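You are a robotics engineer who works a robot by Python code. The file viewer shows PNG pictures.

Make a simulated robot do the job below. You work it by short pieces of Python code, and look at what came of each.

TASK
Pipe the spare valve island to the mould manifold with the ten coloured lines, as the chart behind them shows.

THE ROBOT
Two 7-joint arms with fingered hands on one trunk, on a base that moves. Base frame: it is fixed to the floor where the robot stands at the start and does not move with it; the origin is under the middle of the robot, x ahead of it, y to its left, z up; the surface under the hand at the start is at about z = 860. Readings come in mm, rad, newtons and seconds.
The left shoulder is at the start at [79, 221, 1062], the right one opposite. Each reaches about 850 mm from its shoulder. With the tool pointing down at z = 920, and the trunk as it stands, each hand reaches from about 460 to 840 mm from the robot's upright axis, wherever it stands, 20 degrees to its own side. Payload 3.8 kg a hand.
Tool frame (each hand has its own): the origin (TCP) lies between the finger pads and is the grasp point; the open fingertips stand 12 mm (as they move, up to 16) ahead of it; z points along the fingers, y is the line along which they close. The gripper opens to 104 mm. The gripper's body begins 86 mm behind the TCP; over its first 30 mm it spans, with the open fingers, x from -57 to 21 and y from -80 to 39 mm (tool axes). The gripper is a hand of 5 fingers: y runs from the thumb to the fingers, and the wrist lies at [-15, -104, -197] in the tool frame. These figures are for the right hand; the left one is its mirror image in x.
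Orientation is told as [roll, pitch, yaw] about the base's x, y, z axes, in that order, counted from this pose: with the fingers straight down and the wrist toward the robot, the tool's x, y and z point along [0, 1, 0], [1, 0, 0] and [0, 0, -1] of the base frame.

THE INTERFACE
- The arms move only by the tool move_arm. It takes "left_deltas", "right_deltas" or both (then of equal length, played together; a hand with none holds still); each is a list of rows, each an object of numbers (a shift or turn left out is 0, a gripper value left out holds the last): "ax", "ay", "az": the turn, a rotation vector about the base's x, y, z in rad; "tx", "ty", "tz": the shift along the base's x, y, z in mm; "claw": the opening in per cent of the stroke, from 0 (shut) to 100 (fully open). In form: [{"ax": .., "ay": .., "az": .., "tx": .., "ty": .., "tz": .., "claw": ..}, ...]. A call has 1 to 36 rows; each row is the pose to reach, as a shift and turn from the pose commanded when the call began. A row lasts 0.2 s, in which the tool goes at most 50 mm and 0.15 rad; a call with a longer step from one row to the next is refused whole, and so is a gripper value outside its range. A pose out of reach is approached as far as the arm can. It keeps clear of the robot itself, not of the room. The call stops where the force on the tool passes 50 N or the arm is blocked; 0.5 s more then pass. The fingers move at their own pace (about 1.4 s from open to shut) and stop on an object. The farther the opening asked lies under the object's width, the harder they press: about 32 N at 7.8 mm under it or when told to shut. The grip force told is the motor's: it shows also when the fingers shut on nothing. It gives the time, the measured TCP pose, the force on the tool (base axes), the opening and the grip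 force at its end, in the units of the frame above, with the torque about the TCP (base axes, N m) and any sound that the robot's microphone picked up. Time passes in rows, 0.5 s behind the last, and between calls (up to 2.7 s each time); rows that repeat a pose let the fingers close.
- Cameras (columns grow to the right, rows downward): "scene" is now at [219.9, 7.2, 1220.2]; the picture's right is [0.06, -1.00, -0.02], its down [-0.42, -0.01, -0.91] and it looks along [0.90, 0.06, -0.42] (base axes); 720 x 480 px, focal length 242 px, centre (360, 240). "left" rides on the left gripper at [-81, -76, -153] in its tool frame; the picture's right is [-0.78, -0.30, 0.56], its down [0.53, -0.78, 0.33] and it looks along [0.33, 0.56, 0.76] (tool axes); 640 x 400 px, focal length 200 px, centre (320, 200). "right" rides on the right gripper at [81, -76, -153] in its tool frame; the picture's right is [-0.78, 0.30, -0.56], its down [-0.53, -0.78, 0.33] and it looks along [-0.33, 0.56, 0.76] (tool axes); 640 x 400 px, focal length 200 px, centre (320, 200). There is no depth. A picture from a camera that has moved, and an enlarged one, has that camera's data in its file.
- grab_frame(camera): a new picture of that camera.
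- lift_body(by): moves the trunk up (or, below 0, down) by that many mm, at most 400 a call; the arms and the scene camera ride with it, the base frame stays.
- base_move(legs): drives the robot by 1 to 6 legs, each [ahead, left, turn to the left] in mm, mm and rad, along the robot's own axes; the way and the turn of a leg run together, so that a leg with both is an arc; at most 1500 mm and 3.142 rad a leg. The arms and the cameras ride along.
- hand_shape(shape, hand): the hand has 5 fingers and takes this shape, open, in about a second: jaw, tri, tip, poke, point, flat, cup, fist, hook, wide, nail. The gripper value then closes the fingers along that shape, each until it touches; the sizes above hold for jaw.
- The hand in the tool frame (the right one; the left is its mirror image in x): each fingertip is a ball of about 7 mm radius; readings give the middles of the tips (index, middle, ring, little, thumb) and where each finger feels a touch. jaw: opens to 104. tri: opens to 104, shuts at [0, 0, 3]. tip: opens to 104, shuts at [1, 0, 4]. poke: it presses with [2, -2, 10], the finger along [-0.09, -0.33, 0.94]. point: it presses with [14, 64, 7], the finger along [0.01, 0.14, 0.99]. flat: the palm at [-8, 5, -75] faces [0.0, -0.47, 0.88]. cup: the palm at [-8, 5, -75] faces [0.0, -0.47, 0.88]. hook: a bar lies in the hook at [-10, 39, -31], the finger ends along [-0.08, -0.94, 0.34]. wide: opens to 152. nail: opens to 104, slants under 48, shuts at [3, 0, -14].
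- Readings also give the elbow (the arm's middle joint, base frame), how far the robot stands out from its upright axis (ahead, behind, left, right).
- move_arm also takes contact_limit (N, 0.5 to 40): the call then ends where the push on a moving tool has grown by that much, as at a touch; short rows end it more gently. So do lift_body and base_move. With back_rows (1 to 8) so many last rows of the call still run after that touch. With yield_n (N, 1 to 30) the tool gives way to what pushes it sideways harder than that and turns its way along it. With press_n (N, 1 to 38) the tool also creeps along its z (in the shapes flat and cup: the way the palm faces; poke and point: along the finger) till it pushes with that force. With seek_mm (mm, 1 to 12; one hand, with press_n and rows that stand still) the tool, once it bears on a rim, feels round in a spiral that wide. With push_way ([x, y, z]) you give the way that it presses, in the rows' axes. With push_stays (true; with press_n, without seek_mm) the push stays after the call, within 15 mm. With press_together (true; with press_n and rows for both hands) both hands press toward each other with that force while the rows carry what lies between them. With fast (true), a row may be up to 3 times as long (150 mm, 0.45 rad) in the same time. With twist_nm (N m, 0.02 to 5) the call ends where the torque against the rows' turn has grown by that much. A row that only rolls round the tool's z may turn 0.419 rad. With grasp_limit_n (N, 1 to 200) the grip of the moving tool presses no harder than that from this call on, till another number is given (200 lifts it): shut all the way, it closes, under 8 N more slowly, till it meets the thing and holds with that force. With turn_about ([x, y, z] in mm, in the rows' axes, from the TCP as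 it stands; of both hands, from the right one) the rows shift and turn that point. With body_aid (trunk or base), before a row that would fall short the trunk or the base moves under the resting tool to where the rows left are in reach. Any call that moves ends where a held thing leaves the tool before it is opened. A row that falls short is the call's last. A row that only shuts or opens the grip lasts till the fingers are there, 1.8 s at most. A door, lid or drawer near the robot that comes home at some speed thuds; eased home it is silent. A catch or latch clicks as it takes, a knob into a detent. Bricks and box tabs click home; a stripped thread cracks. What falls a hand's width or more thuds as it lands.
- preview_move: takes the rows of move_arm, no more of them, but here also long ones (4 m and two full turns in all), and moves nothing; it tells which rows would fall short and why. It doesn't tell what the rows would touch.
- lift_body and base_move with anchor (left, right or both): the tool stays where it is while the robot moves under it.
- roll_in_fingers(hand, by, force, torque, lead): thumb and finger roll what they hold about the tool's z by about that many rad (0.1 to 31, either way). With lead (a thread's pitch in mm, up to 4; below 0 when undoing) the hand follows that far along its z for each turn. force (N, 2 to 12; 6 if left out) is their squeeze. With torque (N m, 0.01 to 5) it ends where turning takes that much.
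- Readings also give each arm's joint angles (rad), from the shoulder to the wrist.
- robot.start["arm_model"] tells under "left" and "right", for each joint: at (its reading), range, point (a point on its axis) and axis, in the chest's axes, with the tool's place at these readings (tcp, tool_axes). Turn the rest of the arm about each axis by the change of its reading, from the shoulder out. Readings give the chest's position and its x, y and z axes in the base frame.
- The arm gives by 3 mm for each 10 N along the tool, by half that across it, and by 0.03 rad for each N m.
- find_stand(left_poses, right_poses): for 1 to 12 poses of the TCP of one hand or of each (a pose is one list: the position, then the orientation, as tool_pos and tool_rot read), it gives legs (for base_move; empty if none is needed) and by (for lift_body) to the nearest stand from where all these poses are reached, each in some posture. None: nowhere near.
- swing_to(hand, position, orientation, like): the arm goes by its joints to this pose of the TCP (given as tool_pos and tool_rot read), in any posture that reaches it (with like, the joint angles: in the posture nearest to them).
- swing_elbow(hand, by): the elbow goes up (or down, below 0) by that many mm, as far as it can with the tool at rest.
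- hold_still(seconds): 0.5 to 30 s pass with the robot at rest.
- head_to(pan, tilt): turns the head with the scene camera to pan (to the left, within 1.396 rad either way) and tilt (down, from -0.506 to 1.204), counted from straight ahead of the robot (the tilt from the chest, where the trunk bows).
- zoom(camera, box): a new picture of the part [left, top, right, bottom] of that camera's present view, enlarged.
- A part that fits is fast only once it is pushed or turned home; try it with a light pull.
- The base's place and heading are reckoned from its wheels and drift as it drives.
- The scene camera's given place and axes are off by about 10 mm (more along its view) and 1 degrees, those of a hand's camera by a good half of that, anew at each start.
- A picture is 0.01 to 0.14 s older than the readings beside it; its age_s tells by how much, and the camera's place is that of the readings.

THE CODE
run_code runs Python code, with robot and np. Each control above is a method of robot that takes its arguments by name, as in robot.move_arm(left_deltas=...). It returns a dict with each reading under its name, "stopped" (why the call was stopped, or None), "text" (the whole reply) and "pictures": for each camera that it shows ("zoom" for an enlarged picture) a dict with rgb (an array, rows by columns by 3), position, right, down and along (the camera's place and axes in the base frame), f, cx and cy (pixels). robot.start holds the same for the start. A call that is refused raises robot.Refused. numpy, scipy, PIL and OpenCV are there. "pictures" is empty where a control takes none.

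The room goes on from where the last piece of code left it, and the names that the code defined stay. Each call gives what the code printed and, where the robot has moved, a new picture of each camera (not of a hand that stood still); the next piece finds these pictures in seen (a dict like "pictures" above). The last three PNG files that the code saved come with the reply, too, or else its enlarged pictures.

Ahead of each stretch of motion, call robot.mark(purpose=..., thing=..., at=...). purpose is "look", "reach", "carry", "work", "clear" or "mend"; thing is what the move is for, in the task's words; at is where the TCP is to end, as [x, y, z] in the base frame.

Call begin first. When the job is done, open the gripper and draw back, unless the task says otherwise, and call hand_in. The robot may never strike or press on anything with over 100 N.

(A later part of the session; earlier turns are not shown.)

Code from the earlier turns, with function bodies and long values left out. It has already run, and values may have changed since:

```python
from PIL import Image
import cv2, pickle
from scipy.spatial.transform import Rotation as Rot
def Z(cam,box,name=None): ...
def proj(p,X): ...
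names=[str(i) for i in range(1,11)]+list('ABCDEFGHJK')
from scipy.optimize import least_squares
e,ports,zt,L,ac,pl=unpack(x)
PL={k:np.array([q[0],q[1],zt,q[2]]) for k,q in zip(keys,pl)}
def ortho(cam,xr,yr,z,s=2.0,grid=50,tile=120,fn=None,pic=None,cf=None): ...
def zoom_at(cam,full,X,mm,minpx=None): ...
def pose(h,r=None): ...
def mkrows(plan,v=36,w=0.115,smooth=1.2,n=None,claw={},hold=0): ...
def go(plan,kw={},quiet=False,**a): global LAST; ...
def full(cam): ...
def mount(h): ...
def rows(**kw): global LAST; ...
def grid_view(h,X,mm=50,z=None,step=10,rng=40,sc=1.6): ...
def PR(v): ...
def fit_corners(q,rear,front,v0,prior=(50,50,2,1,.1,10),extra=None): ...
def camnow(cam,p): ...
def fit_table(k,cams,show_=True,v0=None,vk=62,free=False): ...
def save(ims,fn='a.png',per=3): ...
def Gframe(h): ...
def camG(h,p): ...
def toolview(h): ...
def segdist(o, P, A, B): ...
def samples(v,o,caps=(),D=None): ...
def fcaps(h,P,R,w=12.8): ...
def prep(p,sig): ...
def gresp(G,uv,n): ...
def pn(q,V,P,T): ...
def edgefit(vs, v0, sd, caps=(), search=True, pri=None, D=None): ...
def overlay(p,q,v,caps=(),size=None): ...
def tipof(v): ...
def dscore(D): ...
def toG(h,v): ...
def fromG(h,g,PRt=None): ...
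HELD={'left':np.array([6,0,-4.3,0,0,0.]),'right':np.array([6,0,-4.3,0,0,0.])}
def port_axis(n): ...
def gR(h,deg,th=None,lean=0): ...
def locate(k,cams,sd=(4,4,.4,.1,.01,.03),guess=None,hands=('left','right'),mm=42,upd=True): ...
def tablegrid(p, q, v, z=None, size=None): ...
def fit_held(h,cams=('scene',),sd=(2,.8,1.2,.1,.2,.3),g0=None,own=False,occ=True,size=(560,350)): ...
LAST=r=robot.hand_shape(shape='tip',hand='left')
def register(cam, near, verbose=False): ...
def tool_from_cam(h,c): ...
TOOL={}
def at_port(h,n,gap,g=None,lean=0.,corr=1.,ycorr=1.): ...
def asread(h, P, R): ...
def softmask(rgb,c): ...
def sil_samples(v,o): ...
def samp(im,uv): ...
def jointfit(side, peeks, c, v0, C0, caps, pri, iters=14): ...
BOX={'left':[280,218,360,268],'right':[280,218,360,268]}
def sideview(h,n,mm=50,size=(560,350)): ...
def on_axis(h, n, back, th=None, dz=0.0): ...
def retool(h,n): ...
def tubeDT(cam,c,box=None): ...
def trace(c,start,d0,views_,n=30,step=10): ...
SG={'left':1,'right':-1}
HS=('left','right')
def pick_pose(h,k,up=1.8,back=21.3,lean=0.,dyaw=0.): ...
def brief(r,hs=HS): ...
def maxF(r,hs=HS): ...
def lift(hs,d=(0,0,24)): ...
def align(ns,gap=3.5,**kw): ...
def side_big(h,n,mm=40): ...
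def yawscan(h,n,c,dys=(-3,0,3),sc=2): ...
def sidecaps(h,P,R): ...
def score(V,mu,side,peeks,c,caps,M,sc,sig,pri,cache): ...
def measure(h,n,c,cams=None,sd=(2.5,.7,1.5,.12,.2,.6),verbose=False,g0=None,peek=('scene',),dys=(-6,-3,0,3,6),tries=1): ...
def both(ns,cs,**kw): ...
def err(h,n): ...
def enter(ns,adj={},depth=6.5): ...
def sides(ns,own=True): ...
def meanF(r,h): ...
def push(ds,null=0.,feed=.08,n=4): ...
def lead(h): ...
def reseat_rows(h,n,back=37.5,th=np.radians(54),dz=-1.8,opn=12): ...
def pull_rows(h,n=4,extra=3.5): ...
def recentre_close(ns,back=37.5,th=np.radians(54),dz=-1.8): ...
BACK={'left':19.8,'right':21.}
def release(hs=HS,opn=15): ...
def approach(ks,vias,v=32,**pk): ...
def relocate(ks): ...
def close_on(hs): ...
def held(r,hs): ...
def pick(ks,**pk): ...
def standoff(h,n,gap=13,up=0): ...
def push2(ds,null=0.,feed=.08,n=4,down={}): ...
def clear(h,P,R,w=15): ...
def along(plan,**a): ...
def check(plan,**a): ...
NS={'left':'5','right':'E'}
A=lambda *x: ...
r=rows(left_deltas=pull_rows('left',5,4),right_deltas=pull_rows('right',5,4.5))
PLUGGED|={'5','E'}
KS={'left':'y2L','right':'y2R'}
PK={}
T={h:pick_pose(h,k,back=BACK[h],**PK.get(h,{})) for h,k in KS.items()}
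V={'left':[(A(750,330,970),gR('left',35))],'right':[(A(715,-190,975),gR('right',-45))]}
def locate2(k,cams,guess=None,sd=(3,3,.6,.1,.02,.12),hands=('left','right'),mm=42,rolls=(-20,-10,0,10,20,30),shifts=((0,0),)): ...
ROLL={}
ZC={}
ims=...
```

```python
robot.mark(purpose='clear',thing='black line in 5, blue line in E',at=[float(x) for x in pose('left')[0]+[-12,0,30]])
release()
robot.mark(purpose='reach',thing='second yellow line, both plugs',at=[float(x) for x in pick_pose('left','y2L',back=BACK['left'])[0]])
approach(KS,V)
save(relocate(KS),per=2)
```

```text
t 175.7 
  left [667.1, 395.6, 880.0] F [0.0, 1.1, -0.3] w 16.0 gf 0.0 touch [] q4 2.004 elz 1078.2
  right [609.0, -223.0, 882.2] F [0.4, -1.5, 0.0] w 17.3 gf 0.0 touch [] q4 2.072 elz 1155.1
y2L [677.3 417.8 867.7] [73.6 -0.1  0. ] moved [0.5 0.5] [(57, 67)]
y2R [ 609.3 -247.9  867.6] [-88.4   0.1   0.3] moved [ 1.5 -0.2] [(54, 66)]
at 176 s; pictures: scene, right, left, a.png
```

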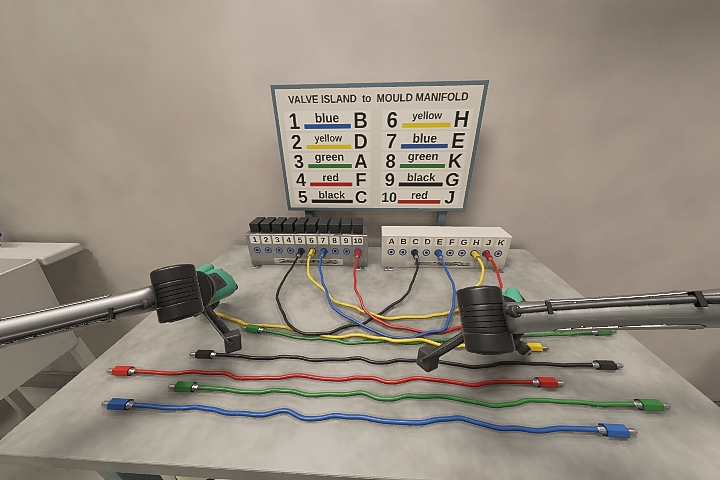

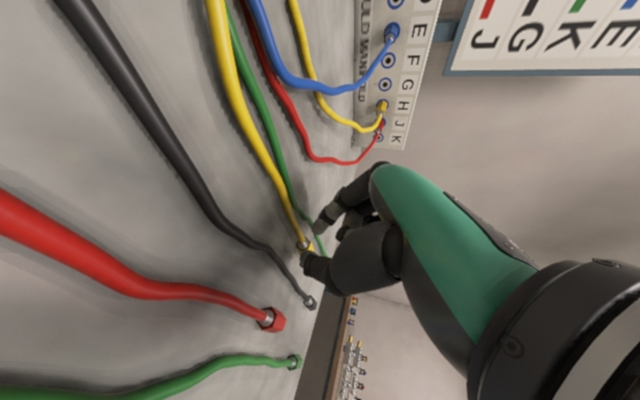

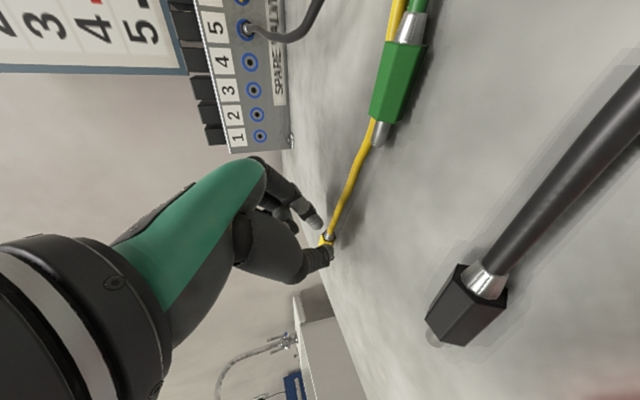

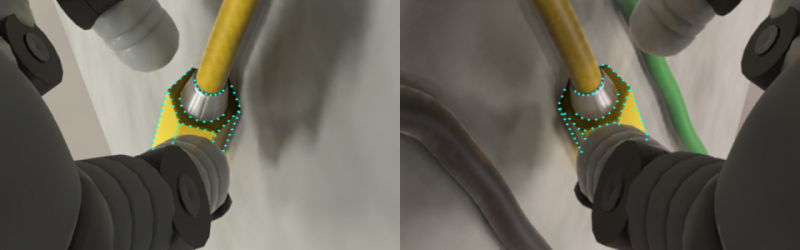

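```python
ok=pick(KS); print(ok)
save([Z(h,BOX[h])['rgb'] for h in HS],per=2)
NS={'left':'2','right':'D'}; CS={'left':'y','right':'y'}
pl,pr=pose('left')[0],pose('right')[0]
plan={'left':[(pl+[-1,-3,18],gR('left',73)),(A(652,385,965),gR('left',70)),(A(650,372,1040),gR('left',52)),(A(712,352,1035),gR('left',20)),(A(770,338,970),gR('left',3)),standoff('left','2',13,0)],
      'right':[(pr+[0,3,18],gR('right',-88)),(A(608,-208,965),gR('right',-78)),(A(625,-172,1040),gR('right',-54)),(A(712,-128,1035),gR('right',-20)),(A(770,-110,975),gR('right',-3)),standoff('right','D',13,16)]}
rw,o=along(plan,v=19,w=.085)
print([int(np.linalg.norm(a[0]-b[0])) for a,b in zip(o['left'],o['right'])], np.linalg.norm(pl-pr))
check(plan,v=19,w=.085)
```

```text
t 179.0 
  left [671.2, 396.0, 872.2] F [0.18, 0.01, 2.54] w 0.0 gf 5.1 touch [[-0.5, 4.6, 5.4], [0.3, -3.4, 6.1]] q4 1.984 elz 1077.5
  right [607.9, -226.3, 872.6] F [0.2, 0.69, 1.99] w 0.0 gf 4.5 touch [[0.8, 1.2, 5.7], [1.2, -5.9, 5.0]] q4 2.073 elz 1150.7
True
[623, 618, 612, 606, 600, 594, 584, 574, 563, 553, 543, 534, 525, 516, 507, 498, 489, 480, 473, 466, 459, 453, 448, 446, 445, 444, 444] 625.5112628882073
left 27 clear [162, 164, 168, 172, 177, 182, 187, 192, 199, 205, 205, 197, 189, 181, 173, 165, 158, 147, 133, 121, 109, 98, 88, 78, 68, 59, 55]
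right 27 clear [223, 224, 225, 227, 228, 231, 233, 235, 237, 239, 240, 232, 221, 210, 200, 189, 179, 168, 154, 138, 123, 109, 95, 82, 69, 59, 54]
every row is in reach
left fingertips at the last pose, as now bent (base frame): [[813.0, 327.0, 912.0], [775.0, 339.0, 959.0], [781.0, 344.0, 976.0], [784.0, 344.0, 988.0], [812.0, 344.0, 913.0]]
right fingertips at the last pose, as now bent (base frame): [[815.0, -102.0, 927.0], [778.0, -112.0, 976.0], [784.0, -115.0, 993.0], [787.0, -115.0, 1005.0], [815.0, -120.0, 929.0]]
at 179 s; pictures: scene, right, left, a.png
```

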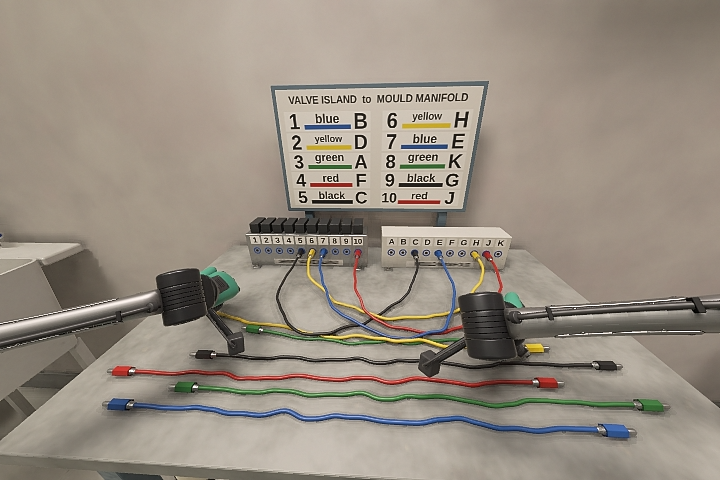

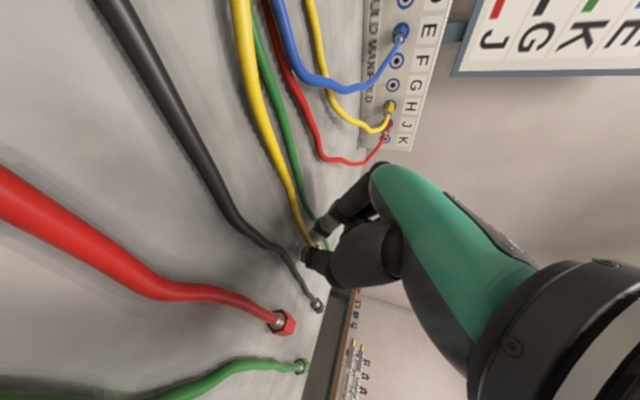

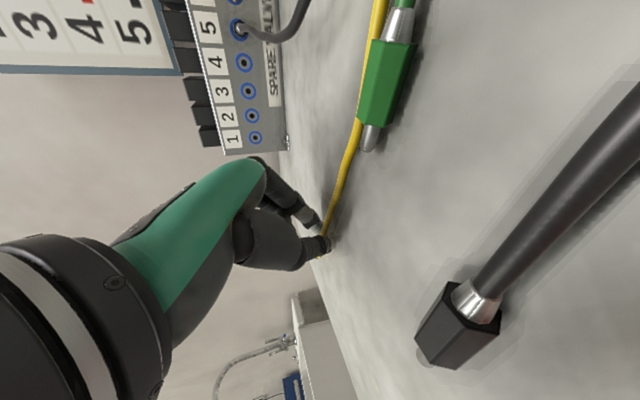

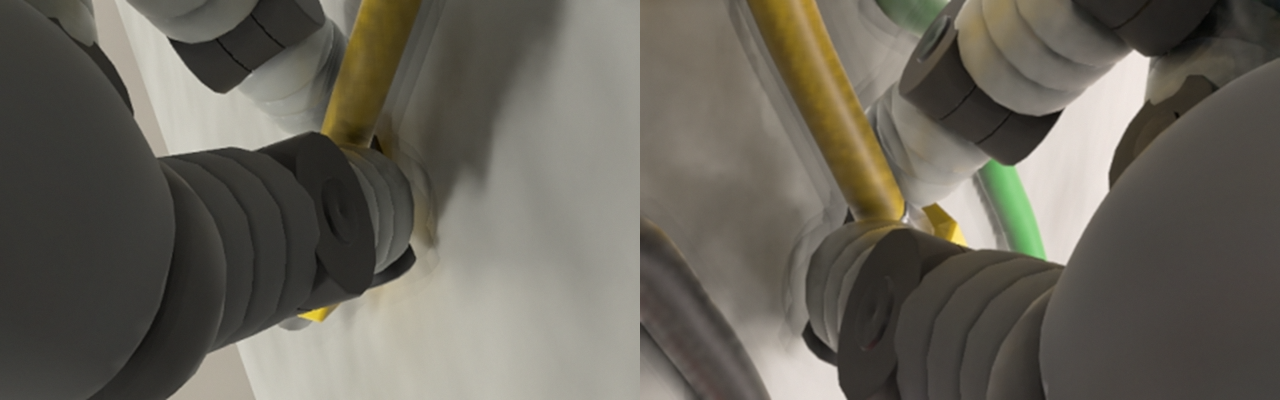

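```python
robot.mark(purpose='carry',thing='second yellow line, to ports 2 and D',at=[float(x) for x in plan['left'][-1][0]])
r=go(plan,v=19,w=.085,quiet=True); brief(r)
if held(r,HS): both(NS,CS)
```

```text
t 184.9 
  left [809.7, 337.1, 915.4] F [-0.4, -0.2, 0.2] w 0.0 gf 4.5 touch [[-1.5, 4.0, 6.7], [-0.7, -3.5, 6.8]] q4 1.119 elz 1059.2
  right [813.7, -108.4, 930.2] F [-0.2, -0.6, -0.7] w 0.0 gf 4.3 touch [[0.6, 1.1, 6.2], [0.4, -5.7, 6.2]] q4 1.299 elz 1087.0
left 2 pinch [ 2.8 -1.6 -6.3] [  4.4 -10.2  -3.7] port-tip [14.2 -3.7 -7.1] axis [ 5.2 -9.9] alts -3.5:106 -3.7:106 -3.7:106 -3.7:106 -3.7:106 tool-read [-0.8  0.1 -0.1]
right D pinch [ 1.4 -1.8 -5.9] [ -5.3 -10.5   2.5] port-tip [ 15.3   6.4 -23.5] axis [ -4.5 -10.4] alts 6.4:98 6.4:98 6.4:98 6.4:98 6.4:98 tool-read [-0.1  0.   0.6]
at 185 s; pictures: scene, right, left, a.png
```

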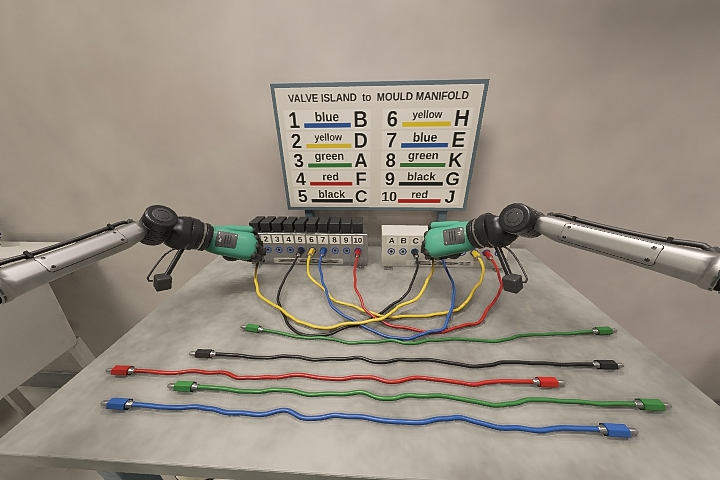

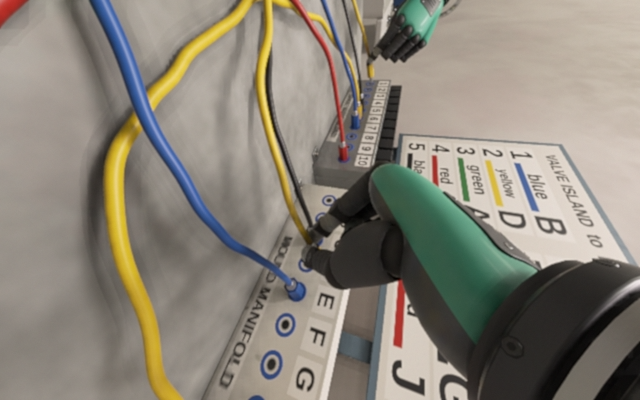

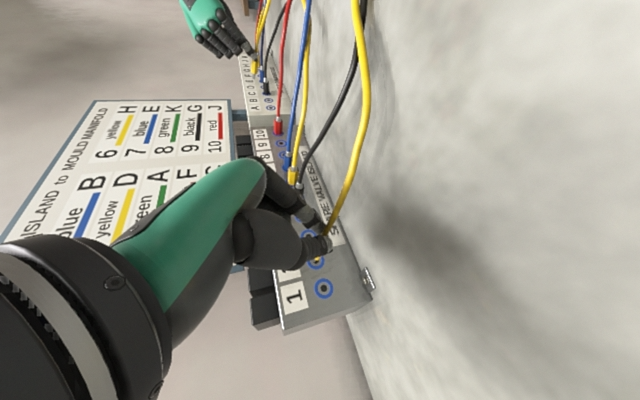

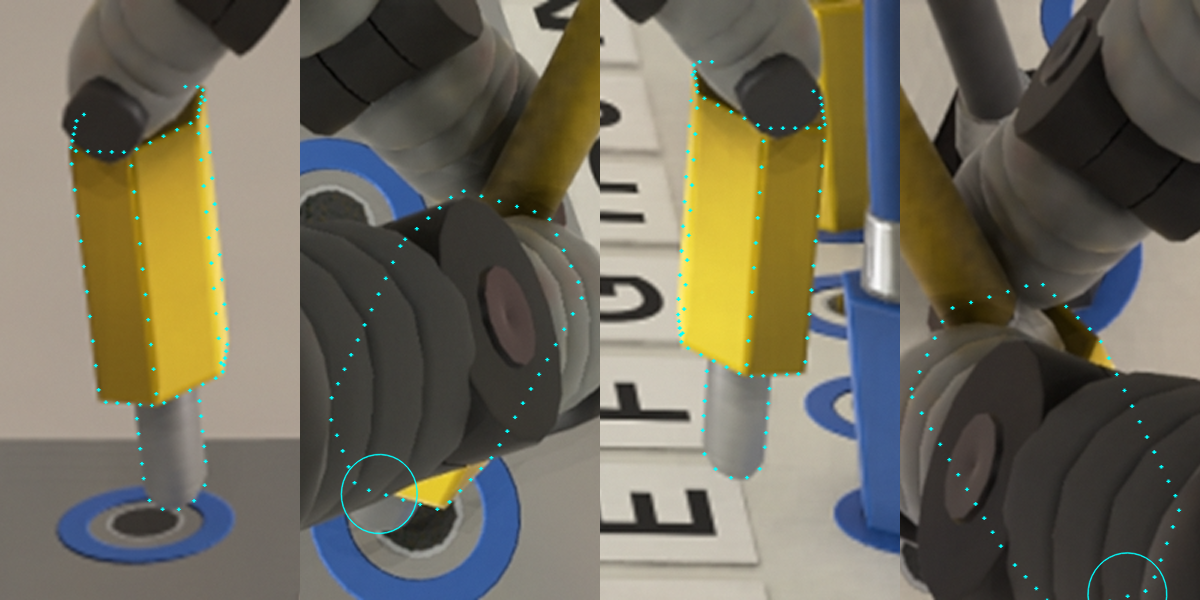

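```python
t=robot.preview_move(**mkrows({h:[at_port(h,n,-26)] for h,n in NS.items()},v=10))['text']; print(t[:300])
if t.startswith('every row'):
    align(NS)
    both({'left':'2'},CS,sd=(1.5,.7,1,.08,.06,.2))
    retool('right','D'); print(err('left','2'),err('right','D'))
    save(sides(NS),'s2.png',per=4)
```

```text
left hand would fall short: row 7 (row 7: the arm is stretched; short by 6.0 mm and 0.017 rad; the last pose is in reach with the trunk moved by -50.0 mm; with body_aid the robot looks for a place from which the rows are in reach)
left fingertips at the last pose, as now bent (base frame): [[850.0,
at 185 s; pictures: scene
```

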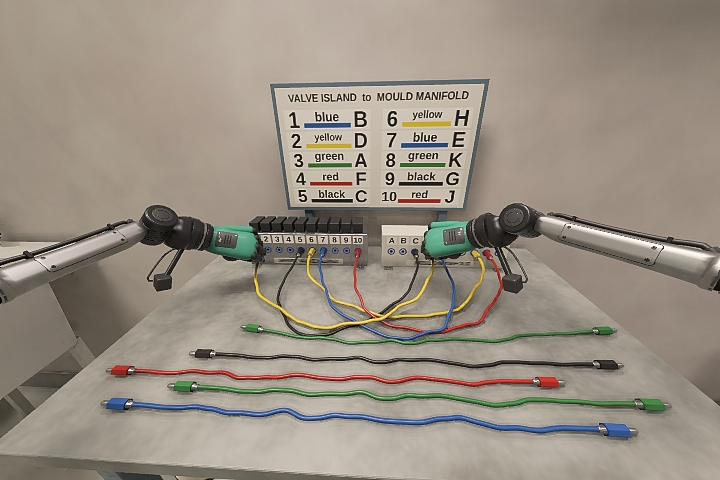

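```python
align(NS)
both({'left':'2'},CS,sd=(1.5,.7,1,.08,.06,.2))
retool('right','D'); print(err('left','2'),err('right','D'))
save(sides(NS),'s2.png',per=4)
```

```text
t 186.5 
  left [820.4, 337.3, 918.5] F [-0.6, -0.3, -0.4] w 0.0 gf 4.1 touch [[-2.0, 3.7, 5.9], [-1.8, -2.9, 7.6]] q4 0.67 elz 1065.5
  right [823.7, -105.1, 917.3] F [0.2, -0.5, -0.3] w 0.0 gf 4.7 touch [[0.7, 1.0, 6.2], [-0.6, -6.3, 6.4]] q4 0.944 elz 1074.9
left 2 pinch [ 3.4 -1.1 -6.5] [  3.6 -11.4  -4.1] port-tip [ 3.1  0.7 -1.6] axis [-0.4 -1.6] alts 0.8:135 0.7:135 0.8:135 0.7:135 0.6:134 tool-read [-0.7  0.2 -0.9]
[ 3.09  0.72 -1.62] [ 5.54  0.45 -1.47]
at 187 s; pictures: scene, right, left, a.png, s2.png
```

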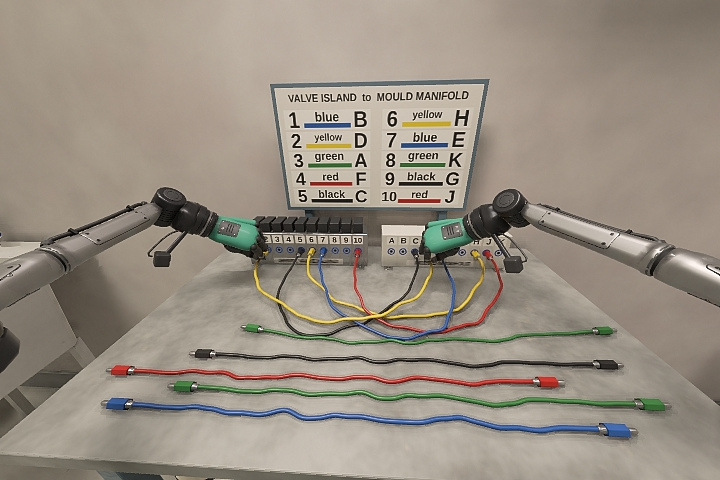

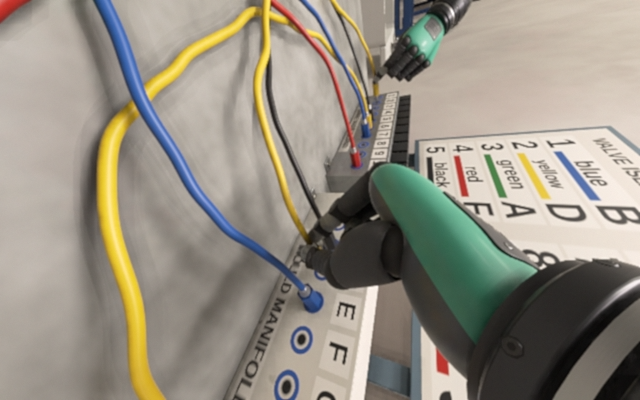

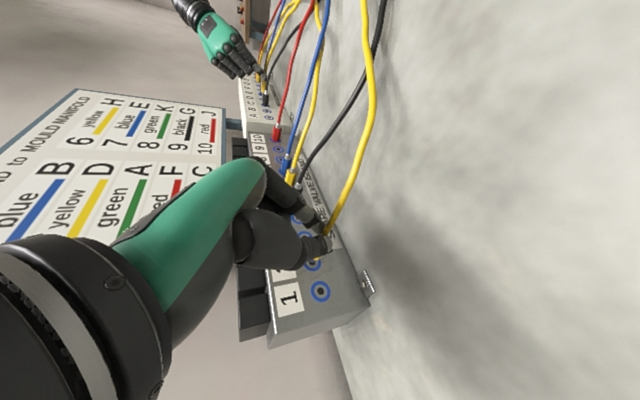

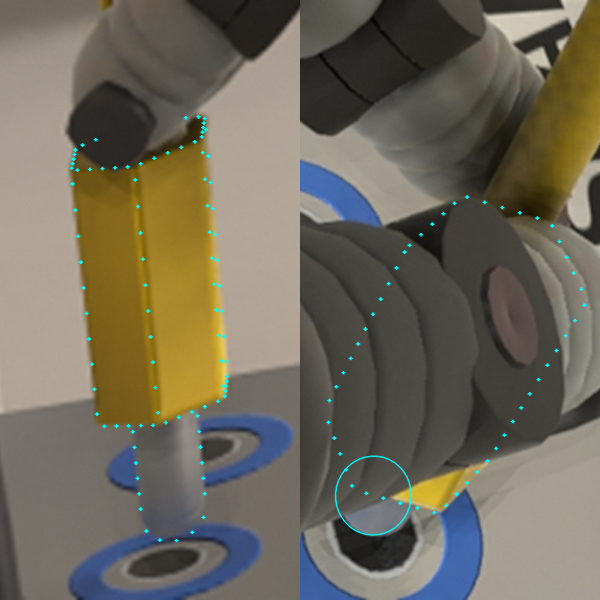

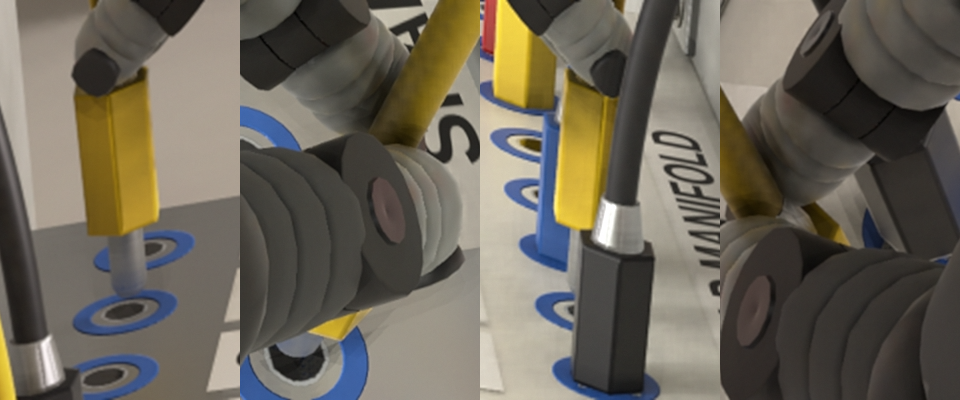

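```python
def chk(h,n,sc=2):
    p,q,v=side_big(h,n); im=cv2.resize(p['rgb'],None,fx=sc,fy=sc,interpolation=cv2.INTER_CUBIC); q2={**q,'f':q['f']*sc,'cx':q['cx']*sc,'cy':q['cy']*sc}
    Ps,T_,K=samples(v,q['position'])
    for u in proj(q2,v[:3]+Ps@PR(v).T): cv2.circle(im,tuple(np.round((u-.5)*16).astype(int)),20,(0,255,255),-1,cv2.LINE_AA,4)
    a=np.linspace(0,6.28,30)
    for u in proj(q2,ports[n]+np.stack([0*a,np.cos(a),np.sin(a)],1)*10): cv2.circle(im,tuple(np.round((u-.5)*16).astype(int)),20,(255,0,255),-1,cv2.LINE_AA,4)
    cx=int(proj(q2,v[:3])[0]); print('px/mm',q2['f']/((v[:3]-q['position'])@q['along'])); return im[:,max(cx-200,0):cx+200]
save([chk('right','D')])
```

```text
px/mm 13.386267049679692
at 187 s; pictures: a.png
```

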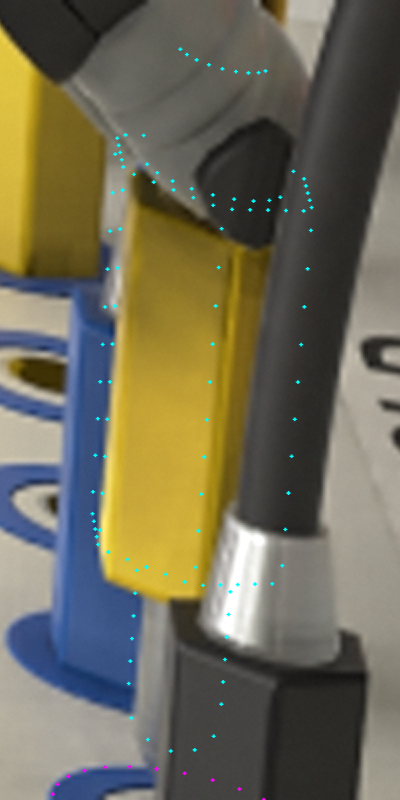

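```python
h='right'; n='D'
print(TOOL[h][0]-pose(h)[0], np.degrees(Rot.from_matrix(TOOL[h][1]@pose(h)[1].T).as_rotvec()))
fo,co=register(h,ports[n],True)
print('by reading',ports[n]-tipof(fromG(h,HELD[h],(pose(h)[0]+[-.1,0,.6],pose(h)[1]))))
```

```text
[-0.37 -1.49  0.43] [-0.03 -0.03 -0.04]
  reg right ['F', 'G'] [-0.8 -1.3  1.1 -0.4 -0.4 -0.7]
by reading [ 5.27 -1.08 -1.62]
at 187 s; pictures: 2200_zoom.png, 2201_zoom.png, 2202_zoom.png
```

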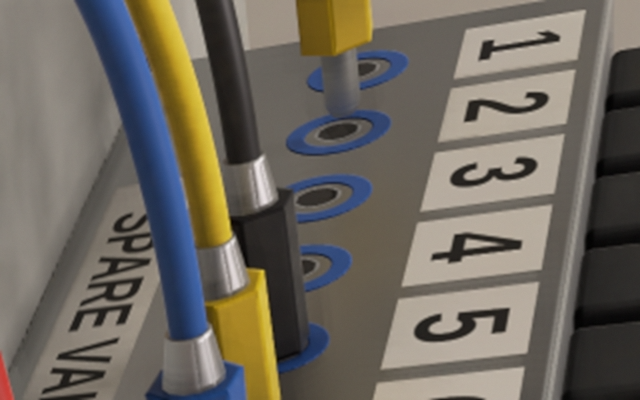

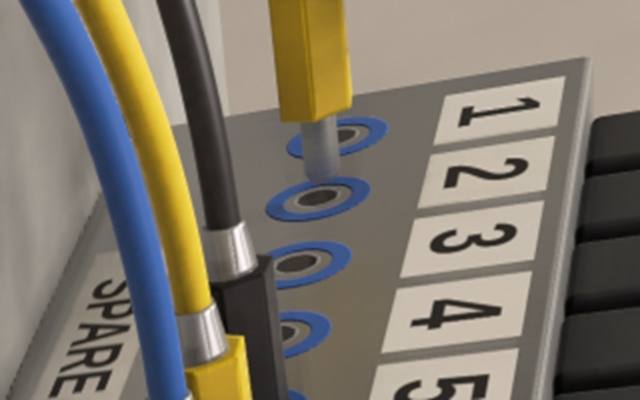

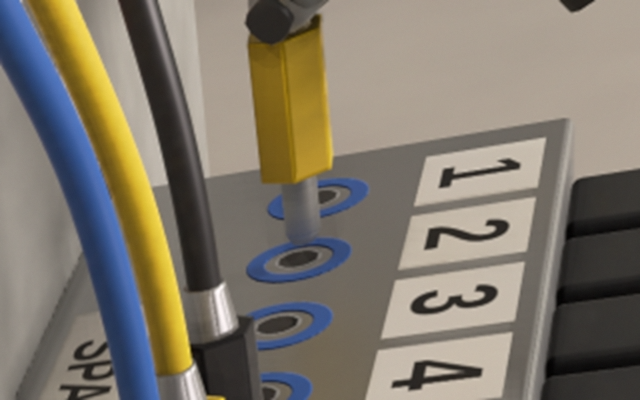

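```python
def occl():
    c=[]
    for n in PLUGGED:
        p=ports[n]; c+=[(p+[-5,0,0],p+[-22,0,0],8.6),(p+[-26,0,0],p+[-34,0,0],5.3),(p+[-34,0,0],p+[-60,0,-1.5],4.5),(p+[-60,0,-1.5],p+[-110,0,-10],5.5)]
    return c
def sidecaps(h,P,R):
    c=fcaps(h,P,R,w=8.8); c[0]=(c[0][0],c[0][1],5.6); return c+[x for x in occl() if abs(x[0][1]-P[1])<140]
register_old=register
def register(cam,near,verbose=False,ret=False):
    f0=full(cam); q0=camnow(cam,f0); R0_=np.stack([q0['right'],q0['down'],q0['along']],1); t=np.arange(60)*np.pi/30
    circ=np.stack([0*t,np.cos(t),np.sin(t)],1); caps=occl()[0::4]+sum([fcaps(h,*pose(h),w=8.8) for h in HS],[]); pics=[]
    for n in sorted(names,key=lambda n:np.linalg.norm(ports[n]-near)):
        if len(pics)>=9: break
        X=ports[n]+RR*circ; ok=np.ones(60,bool)
        for A_,B_,rad in caps: ok&=segdist(q0['position'],X,A_,B_)>rad
        if ok.sum()<10: continue
        p=zoom_at(cam,f0,ports[n],40)
        if p is None: continue
        f=cv2.GaussianBlur(p['rgb'],(0,0),.8).astype(np.float32); pics.append((n,p,f,ok))
    sd=np.array([.7]*3+[.0012]*3); e=np.zeros(6); dat=[]
    def cam_(e):
        R=cv2.Rodrigues(e[3:])[0]@R0_; return dict(position=q0['position']+e[:3],right=R[:,0],down=R[:,1],along=R[:,2])
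    for rng in (2.6,1.2,.7):
        dat=[]; c=cam_(e)
        for n,p,f,ok in pics:
            q={**p,**c}; X=(ports[n]+RR*circ)[ok]; uv=proj(q,X); tg=proj(q,X+.1*np.cross([1,0,0],circ[ok]))-uv; nr=np.stack([tg[:,1],-tg[:,0]],1); nr/=np.linalg.norm(nr,axis=1,keepdims=True)
            nr*=np.sign(((uv-proj(q,ports[n]))*nr).sum(1))[:,None]; sc=q['f']/((ports[n]-q['position'])@q['along']); ts=np.linspace(-1,1,31)*max(rng*sc,2.5)
            wd=np.abs(((proj(q,X-2*circ[ok])-uv)*nr).sum(1)); dl=np.clip(wd*.45,1.5,4)[:,None,None]
            pts=uv[:,None]+nr[:,None]*ts[None,:,None]; blue=np.clip((f[...,2]-f[...,0])/(f[...,2]+15),-.2,.7); lum=f.min(2)
            bi,bo=samp(blue,pts-nr[:,None]*dl),samp(blue,pts+nr[:,None]*dl); li,lo=samp(lum,pts-nr[:,None]*dl),samp(lum,pts+nr[:,None]*dl)
            g=samp(f[...,0],pts+nr[:,None]*1.)-samp(f[...,0],pts-nr[:,None]*1.); g=g*((bi>.25)&(bo<.12)&(bo>-.16)&(lo>li+12))
            j=g.argmax(1); good=(g.max(1)>4)&(j>0)&(j<30)&(uv[:,0]>5)&(uv[:,0]<p['rgb'].shape[1]-5)&(uv[:,1]>5)&(uv[:,1]<p['rgb'].shape[0]-5)
            if good.sum()>=6: dat.append((n,p,X[good],(uv+nr*ts[j][:,None])[good],nr[good],sc))
        def fr(e,all_=True):
            c=cam_(e); r=[((proj({**p,**c},X)-tg)*nr).sum(1)/max(.2*sc,.8) for n,p,X,tg,nr,sc in dat]
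            if not all_: return r
            r=np.concatenate(r+[np.zeros(0)]); return np.r_[.45*r/np.sqrt(1+r*r/2.5),e/sd]
        e=least_squares(fr,e,x_scale=sd).x
    if verbose: print('  reg',cam,[(d[0],len(d[2]),round(float(np.median(r)),1),round(float(np.std(r)),1)) for d,r in zip(dat,fr(e,False))],(e/sd*[.7,.7,.7,1.2,1.2,1.2]).round(1))
    return f0,cam_(e)
RR=9.6
for cam,n in (('right','D'),('left','D'),('left','2'),('right','2'),('scene','D')):
    f0,c1=register(cam,ports[n],True); f0,c2=register_old(cam,ports[n],True)
robot.grab_frame(camera='left'); save([chk('right','D')])
```

```text
reg right [('F', 26, -0.4, 1.2), ('G', 12, -0.1, 1.2), ('10', 18, -0.2, 1.7), ('9', 20, -0.8, 0.9), ('8', 26, -1.0, 1.2), ('7', 17, 0.5, 1.5), ('6', 17, 1.0, 0.9), ('5', 17, -0.4, 0.7)] [-0.1 -0.2 -0.   0.   0.1 -0.4]
  reg right ['F', 'G'] [-0.8 -1.3  1.1 -0.4 -0.4 -0.7]
  reg left [('D', 22, -0.1, 0.9), ('C', 29, -0.3, 1.0), ('E', 20, -0.1, 0.5), ('B', 40, -1.0, 1.3), ('F', 20, -0.2, 0.6), ('A', 40, -1.0, 1.3), ('G', 29, -0.4, 0.9), ('H', 25, -1.0, 1.1), ('J', 15, -0.1, 0.5)] [-0.6  0.1 -0.9  1.1  0.8 -1.6]
  reg left ['B', 'A', '9', '1'] [-0.8  0.7 -0.4  1.1  0.4 -1.2]
  reg left [('1', 10, -0.1, 0.6), ('8', 7, -2.1, 0.6), ('9', 46, -0.8, 1.4), ('10', 23, 0.1, 1.0), ('A', 42, -1.4, 1.0), ('B', 42, -1.2, 1.3), ('C', 29, -0.6, 0.9)] [-0.7  0.  -0.1 -0.1 -0.1 -1.4]
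  reg left ['1', '9', 'A', 'B'] [-0.8  0.7 -0.4  1.1  0.4 -1.2]
  reg right [('2', 33, -1.1, 1.3), ('1', 26, -0.2, 1.5), ('3', 36, -1.2, 1.2), ('4', 24, -0.7, 1.0), ('5', 17, -0.6, 0.7), ('6', 17, 1.0, 0.9), ('7', 18, 0.3, 1.6), ('8', 26, -0.6, 1.1), ('9', 18, -0.6, 0.8)] [ 0.   0.3 -0.2  0.2  0.  -0.6]
  reg right ['F', 'G'] [-0.7 -1.3  1.1 -0.4 -0.4 -0.7]
  reg scene [('C', 26, -0.2, 0.9), ('B', 36, -0.8, 1.2), ('A', 36, -0.8, 1.2), ('H', 37, -0.3, 1.3), ('J', 36, -0.5, 1.2), ('10', 31, 0.5, 1.5), ('K', 32, -0.6, 1.0), ('9', 35, -0.6, 1.3), ('8', 26, -0.6, 1.1)] [-0.  -0.2 -0.2 -1.   0.4 -0.3]
  reg scene ['B', 'A', 'G', 'K', '9', '8', '4'] [-0.3  0.   0.2 -0.5 -0.1 -0.3]
px/mm 13.405552524298525
at 187 s; pictures: a.png
```

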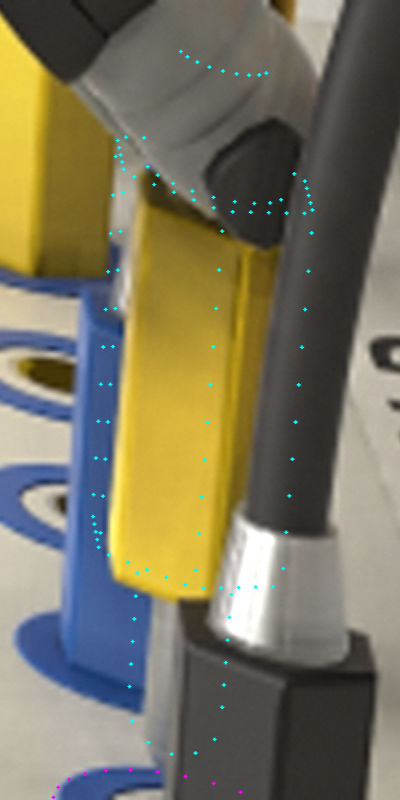

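```python
RR=9.8; RT=.6
def register(cam,near,verbose=False,ret=False,free=.5):
    f0=full(cam); q0=camnow(cam,f0); R0_=np.stack([q0['right'],q0['down'],q0['along']],1); t=np.arange(60)*np.pi/30
    circ=np.stack([0*t,np.cos(t),np.sin(t)],1); caps=occl()[0::4]+sum([fcaps(h,*pose(h),w=8.8) for h in HS],[]); pics=[]; ex=np.array([1.,0,0])
    for n in sorted(names,key=lambda n:np.linalg.norm(ports[n]-near)):
        if len(pics)>=9: break
        X=ports[n]+RR*circ; ok=np.ones(60,bool)
        for A_,B_,rad in caps: ok&=segdist(q0['position'],X,A_,B_)>rad-1.5
        if ok.sum()<10: continue
        p=zoom_at(cam,f0,ports[n],40)
        if p is None: continue
        f=cv2.GaussianBlur(p['rgb'],(0,0),.8).astype(np.float32); pics.append((n,p,f,ok))
    sd=np.array([.7]*3+[.0012]*3+[.2*free,.4*free,.6*free]); e=np.zeros(9); dat=[]
    def cam_(e):
        R=cv2.Rodrigues(e[3:6])[0]@R0_; return dict(position=q0['position']+e[:3],right=R[:,0],down=R[:,1],along=R[:,2])
    for rng in (2.6,1.2,.7):
        dat=[]; c=cam_(e)
        for n,p,f,ok in pics:
            q={**p,**c}; C=circ[ok]; X=ports[n]+RR*C; uv=proj(q,X); tg=proj(q,X+.1*np.cross(ex,C))-uv; nr=np.stack([tg[:,1],-tg[:,0]],1); nr/=np.linalg.norm(nr,axis=1,keepdims=True)
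            nr*=np.sign(((uv-proj(q,ports[n]))*nr).sum(1))[:,None]; sc=q['f']/((ports[n]-q['position'])@q['along']); ts=np.linspace(-1,1,41)*max(rng*sc,3)
            sg=np.sign(((proj(q,X+ex)-uv)*nr).sum(1))[:,None]*ex/2
            wd=np.abs(((proj(q,X-2*C)-uv)*nr).sum(1)); dl=np.clip(wd*.5,2,4.5)[:,None,None]
            pts=uv[:,None]+nr[:,None]*ts[None,:,None]; blue=np.clip((f[...,2]-f[...,0])/(f[...,2]+15),-.2,.7); lum=f.min(2)
            bi,bo=samp(blue,pts-nr[:,None]*dl),samp(blue,pts+nr[:,None]*dl); li,lo=samp(lum,pts-nr[:,None]*dl),samp(lum,pts+nr[:,None]*dl)
            g=samp(f[...,0],pts+nr[:,None]*1.)-samp(f[...,0],pts-nr[:,None]*1.); j=(g*((bi>.2)&(bo<.14)&(bo>-.16)&(lo>li+12))).argmax(1); I=np.arange(len(j)); jj=np.clip(j,1,39)
            good=(g[I,j]>3)&(j>0)&(j<40)&(g[I,jj]>=g[I,jj-1])&(g[I,jj]>=g[I,jj+1])&(uv[:,0]>5)&(uv[:,0]<p['rgb'].shape[1]-5)&(uv[:,1]>5)&(uv[:,1]<p['rgb'].shape[0]-5)
            if good.sum()>=6: dat.append((n,p,C[good],sg[good],(uv+nr*ts[j][:,None])[good],nr[good],sc))
        def fr(e,all_=True):
            c=cam_(e); r=[(((proj({**p,**c},ports[n]+(RR+e[6])*C+(RT+e[7])*sg)-tg)*nr).sum(1)+e[8])/max(.12*sc,.6) for n,p,C,sg,tg,nr,sc in dat]
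            if not all_: return r
            r=np.concatenate(r+[np.zeros(0)]); return np.r_[.4*r/np.sqrt(1+r*r/3),e/sd]
        e=least_squares(fr,e,x_scale=sd).x
    if verbose: print('  reg',cam,[(d[0],len(d[2]),round(float(np.median(r)),1),round(float(np.std(r)),1)) for d,r in zip(dat,fr(e,False))],(e*[1,1,1,1e3,1e3,1e3,1,1,1]).round(2))
    return f0,cam_(e)
for cam,n in (('right','D'),('left','D'),('left','2'),('right','2'),('scene','D')):
    f0,c1=register(cam,ports[n],True,free=3); f0,c2=register_old(cam,ports[n],True)
    b=lambda c:np.array([c['right'],c['down']])@(ports[n]-c['position'])/((ports[n]-c['position'])@c['along'])*((ports[n]-c1['position'])@c1['along'])
    print('     port shift new-old (mm in picture)',(b(c1)-b(c2)).round(2),'new-read',(b(c1)-b(camnow(cam,f0))).round(2))
save([chk('right','D')])
```

```text
reg right [('B', 8, 0.6, 0.3), ('F', 22, -0.3, 0.3), ('G', 14, 0.1, 0.3), ('10', 15, -0.2, 1.8), ('9', 24, -0.2, 0.4), ('8', 48, 0.1, 0.6), ('7', 13, 0.1, 0.5)] [ 0.1  -0.9   0.62  0.22 -0.38  0.31  0.47 -0.18  0.52]
  reg right ['F', 'G'] [-0.8 -1.3  1.1 -0.4 -0.4 -0.7]
     port shift new-old (mm in picture) [-0.02  0.33] new-read [-0.44 -0.95]
  reg left [('D', 23, 0.1, 0.3), ('C', 41, 0.1, 0.4), ('E', 22, 0.1, 0.3), ('B', 55, 0.0, 0.6), ('F', 20, 0.0, 0.4), ('A', 59, -0.1, 0.3), ('G', 15, -0.0, 0.4), ('H', 6, -0.6, 0.6), ('J', 18, -0.0, 0.3)] [-0.18  0.52 -0.48  0.55  0.28 -2.33  0.57 -0.53  0.12]
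  reg left ['B', 'A', '9', '1'] [-0.8  0.7 -0.4  1.   0.4 -1.2]
     port shift new-old (mm in picture) [0.24 0.26] new-read [-0.98  1.31]
  reg left [('3', 22, -0.4, 2.3), ('4', 12, -0.0, 0.3), ('7', 7, 0.2, 0.5), ('8', 23, -0.2, 0.6), ('9', 28, 0.2, 0.4), ('10', 20, 0.2, 0.4), ('A', 55, 0.0, 0.5), ('B', 59, -0.1, 0.4)] [-0.89  0.89 -0.25  1.01  0.19 -1.34  0.67 -0.43 -0.37]
  reg left ['1', '9', 'A', 'B'] [-0.8  0.7 -0.4  1.   0.4 -1.2]
     port shift new-old (mm in picture) [ 0.09 -0.09] new-read [-0.79 -0.1 ]
  reg right [('2', 57, 0.0, 1.0), ('1', 44, 0.0, 0.3), ('3', 18, -0.1, 0.5), ('4', 10, 0.1, 0.7), ('5', 8, 0.3, 0.9), ('7', 14, 0.5, 0.8), ('8', 49, -0.1, 0.7), ('9', 28, -0.4, 0.4)] [ 0.52 -1.14  0.51  0.49 -0.43  1.66  0.5  -0.08  0.08]
  reg right ['F', 'G'] [-0.8 -1.3  1.1 -0.4 -0.4 -0.7]
     port shift new-old (mm in picture) [-0.02  0.24] new-read [-0.75  0.15]
  reg scene [] [0. 0. 0. 0. 0. 0. 0. 0. 0.]
  reg scene ['B', 'A', 'G', 'K', '9', '8', '4'] [-0.3  0.   0.2 -0.5 -0.1 -0.3]
     port shift new-old (mm in picture) [ 0.43 -0.09] new-read [0. 0.]
px/mm 13.400162904633635
at 187 s; pictures: a.png
```

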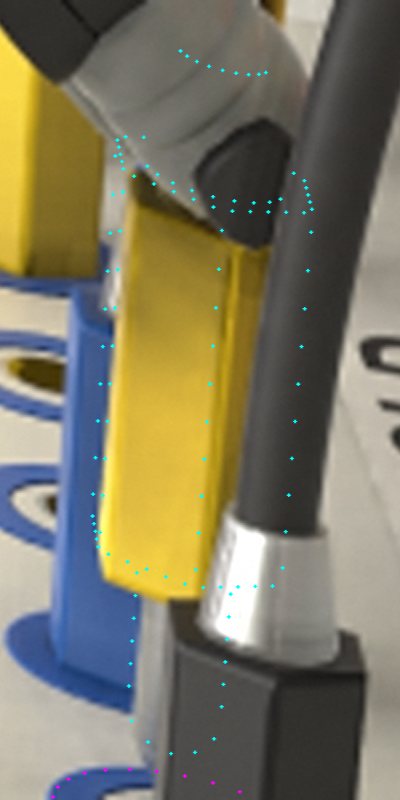

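```python
RR=10.35; RT=.25
register_new=register
def register(cam,near,verbose=False):
    return register_old(cam,near,verbose) if cam=='scene' else register_new(cam,near,verbose)
both({'right':'D'},CS,sd=(1.5,.7,1,.06,.06,.2),verbose=True)
Image.fromarray(chk('right','D')).save('c.png')
```

```text
reg right [('E', 7, 0.3, 0.2), ('B', 8, 0.8, 0.5), ('F', 49, -0.2, 0.3), ('G', 14, 0.4, 0.3), ('10', 21, -0.1, 0.4), ('9', 33, -0.2, 0.4), ('8', 50, -0.1, 0.7), ('7', 15, 0.1, 0.8)] [ 0.19 -0.93  0.59  0.26 -0.37  0.54  0.05  0.11  0.09]
  reg left [('D', 25, -0.1, 0.4), ('C', 45, 0.1, 0.5), ('E', 23, 0.1, 0.3), ('B', 60, 0.1, 0.6), ('F', 23, -0.1, 0.4), ('A', 60, -0.1, 0.4), ('G', 16, 0.2, 0.4), ('J', 19, 0.1, 0.4)] [-0.17  0.5  -0.51  0.51  0.28 -2.33  0.04 -0.11 -0.01]
  reg scene ['B', 'A', 'G', 'K', '9', '8', '4'] [-0.3  0.   0.2 -0.5 -0.1 -0.3]
right D pinch [ 2.3 -1.2 -6. ] [ -6.5 -11.1   6.1] port-tip [ 4.   0.2 -1.3] axis [-0.9 -0.8] alts 0.2:80 0.2:80 0.2:80 -0.4:78 -0.6:78 tool-read [ 0.5 -0.9 -0. ]
px/mm 13.37009340937168
at 187 s; pictures: a.png, c.png
```

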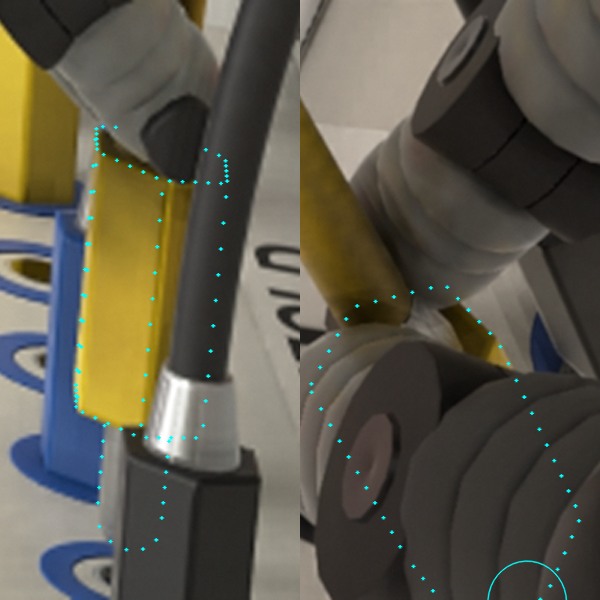

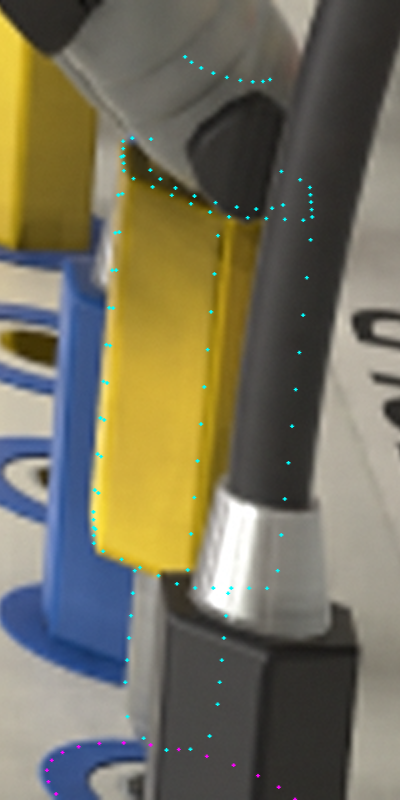

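```python
robot.mark(purpose='work',thing='second yellow line, push into ports 2 and D',at=[float(x) for x in pose('left')[0]+[20,0,-2]])
enter(NS)
save(sides(NS),'s2.png',per=4)
```

```text
t 188.4 
  left [827.6, 336.6, 916.3] F [-3.0, -0.9, -1.2] w 0.0 gf 8.8 touch [[-1.3, 4.5, 6.6], [-0.8, -3.6, 5.5]] q4 0.532 elz 1067.3
  right [833.9, -105.0, 917.7] F [-3.5, 0.7, -0.4] w 0.0 gf 8.2 touch [[2.3, 3.5, 6.5], [0.4, -6.1, 6.3]] q4 0.852 elz 1072.9
  travel left [ 7.2 -0.7 -2.2] gap was 3.1
  travel right [10.2  0.1  0.4] gap was 4.0
at 188 s; pictures: scene, right, left, s2.png
```

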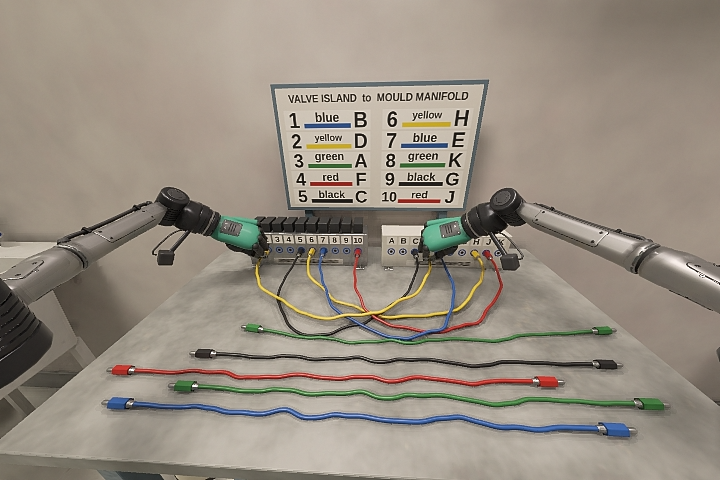

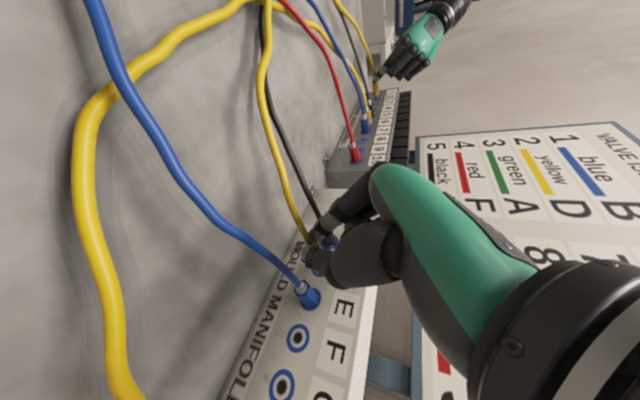

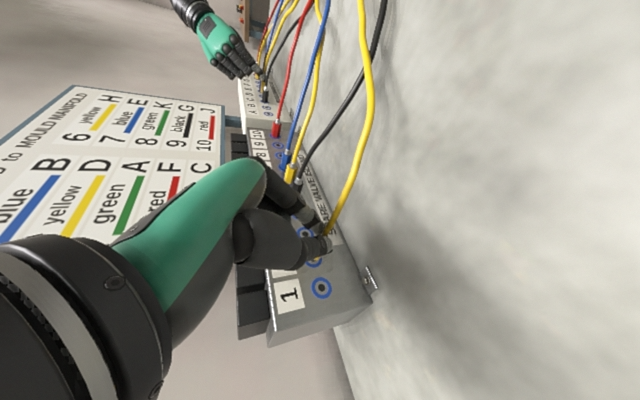

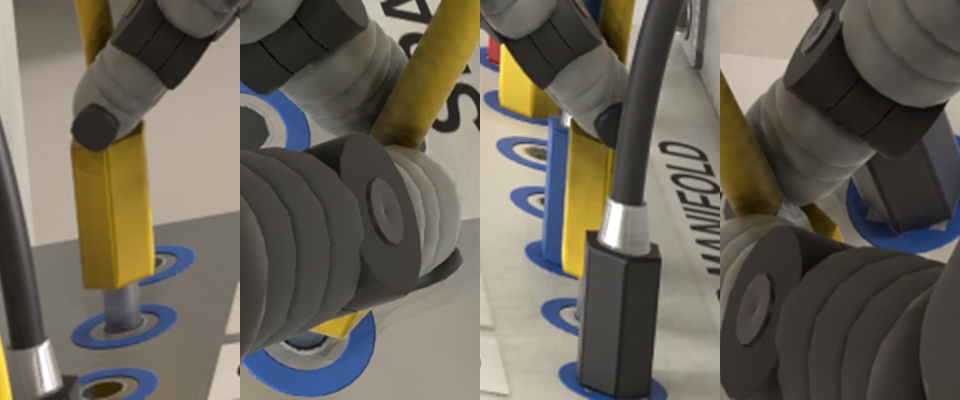

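```python
def slant(h):
    z=pose(h)[1][:,2]; return np.degrees(np.arctan2(np.hypot(z[0],z[1]),-z[2]))
def push3(ds,null=.5,feed=.08,n=4,down={},to={}):
    kw={}
    for h,d in ds.items():
        F=meanF(LAST,h); cy,cz=np.clip(F[1]*null,-1.5,1.5),np.clip(F[2]*null,-1.2,.6); R=pose(h)[1]; a=-np.radians(to[h]-slant(h)) if h in to else 0.; out=[]
        for s in list((np.arange(n)+1)/n)+[1,1]:
            w=R[:,1]*np.sign(R[1,1])*a*min(s*1.35,1); c=R@[0,0,6.3]; sh=c-Rot.from_rotvec(w).apply(c)
            x=sh+[d*s,cy*min(2*s,1)+(SG[h]*feed+.011)*d*s,cz*min(2*s,1)-down.get(h,0)*s]
            out.append(dict(zip(('tx','ty','tz','ax','ay','az'),map(float,np.r_[x,w]))))
        kw[h+'_deltas']=out
    r=rows(**kw,grasp_limit_n=12); brief(r,tuple(ds)); print('  slant',{h:round(slant(h),1) for h in ds}); return r
push3({'left':9,'right':9},n=5,to={'left':47,'right':44})
save(sides(NS),'s2.png',per=4)
```

```text
t 190.3 
  left [833.3, 337.9, 915.1] F [-9.46, -0.49, -0.39] w 0.0 gf 11.8 touch [[-1.7, 4.4, 6.1], [-2.0, -4.3, 7.1]] q4 0.778 elz 1050.7
  right [839.2, -106.4, 916.6] F [-7.47, -0.51, -0.12] w 0.0 gf 11.7 touch [[1.6, 1.0, 5.5], [1.9, -5.3, 6.4]] q4 0.969 elz 1063.0
  slant {'left': np.float64(46.5), 'right': np.float64(43.6)}
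at 190 s; pictures: scene, right, left, s2.png
```

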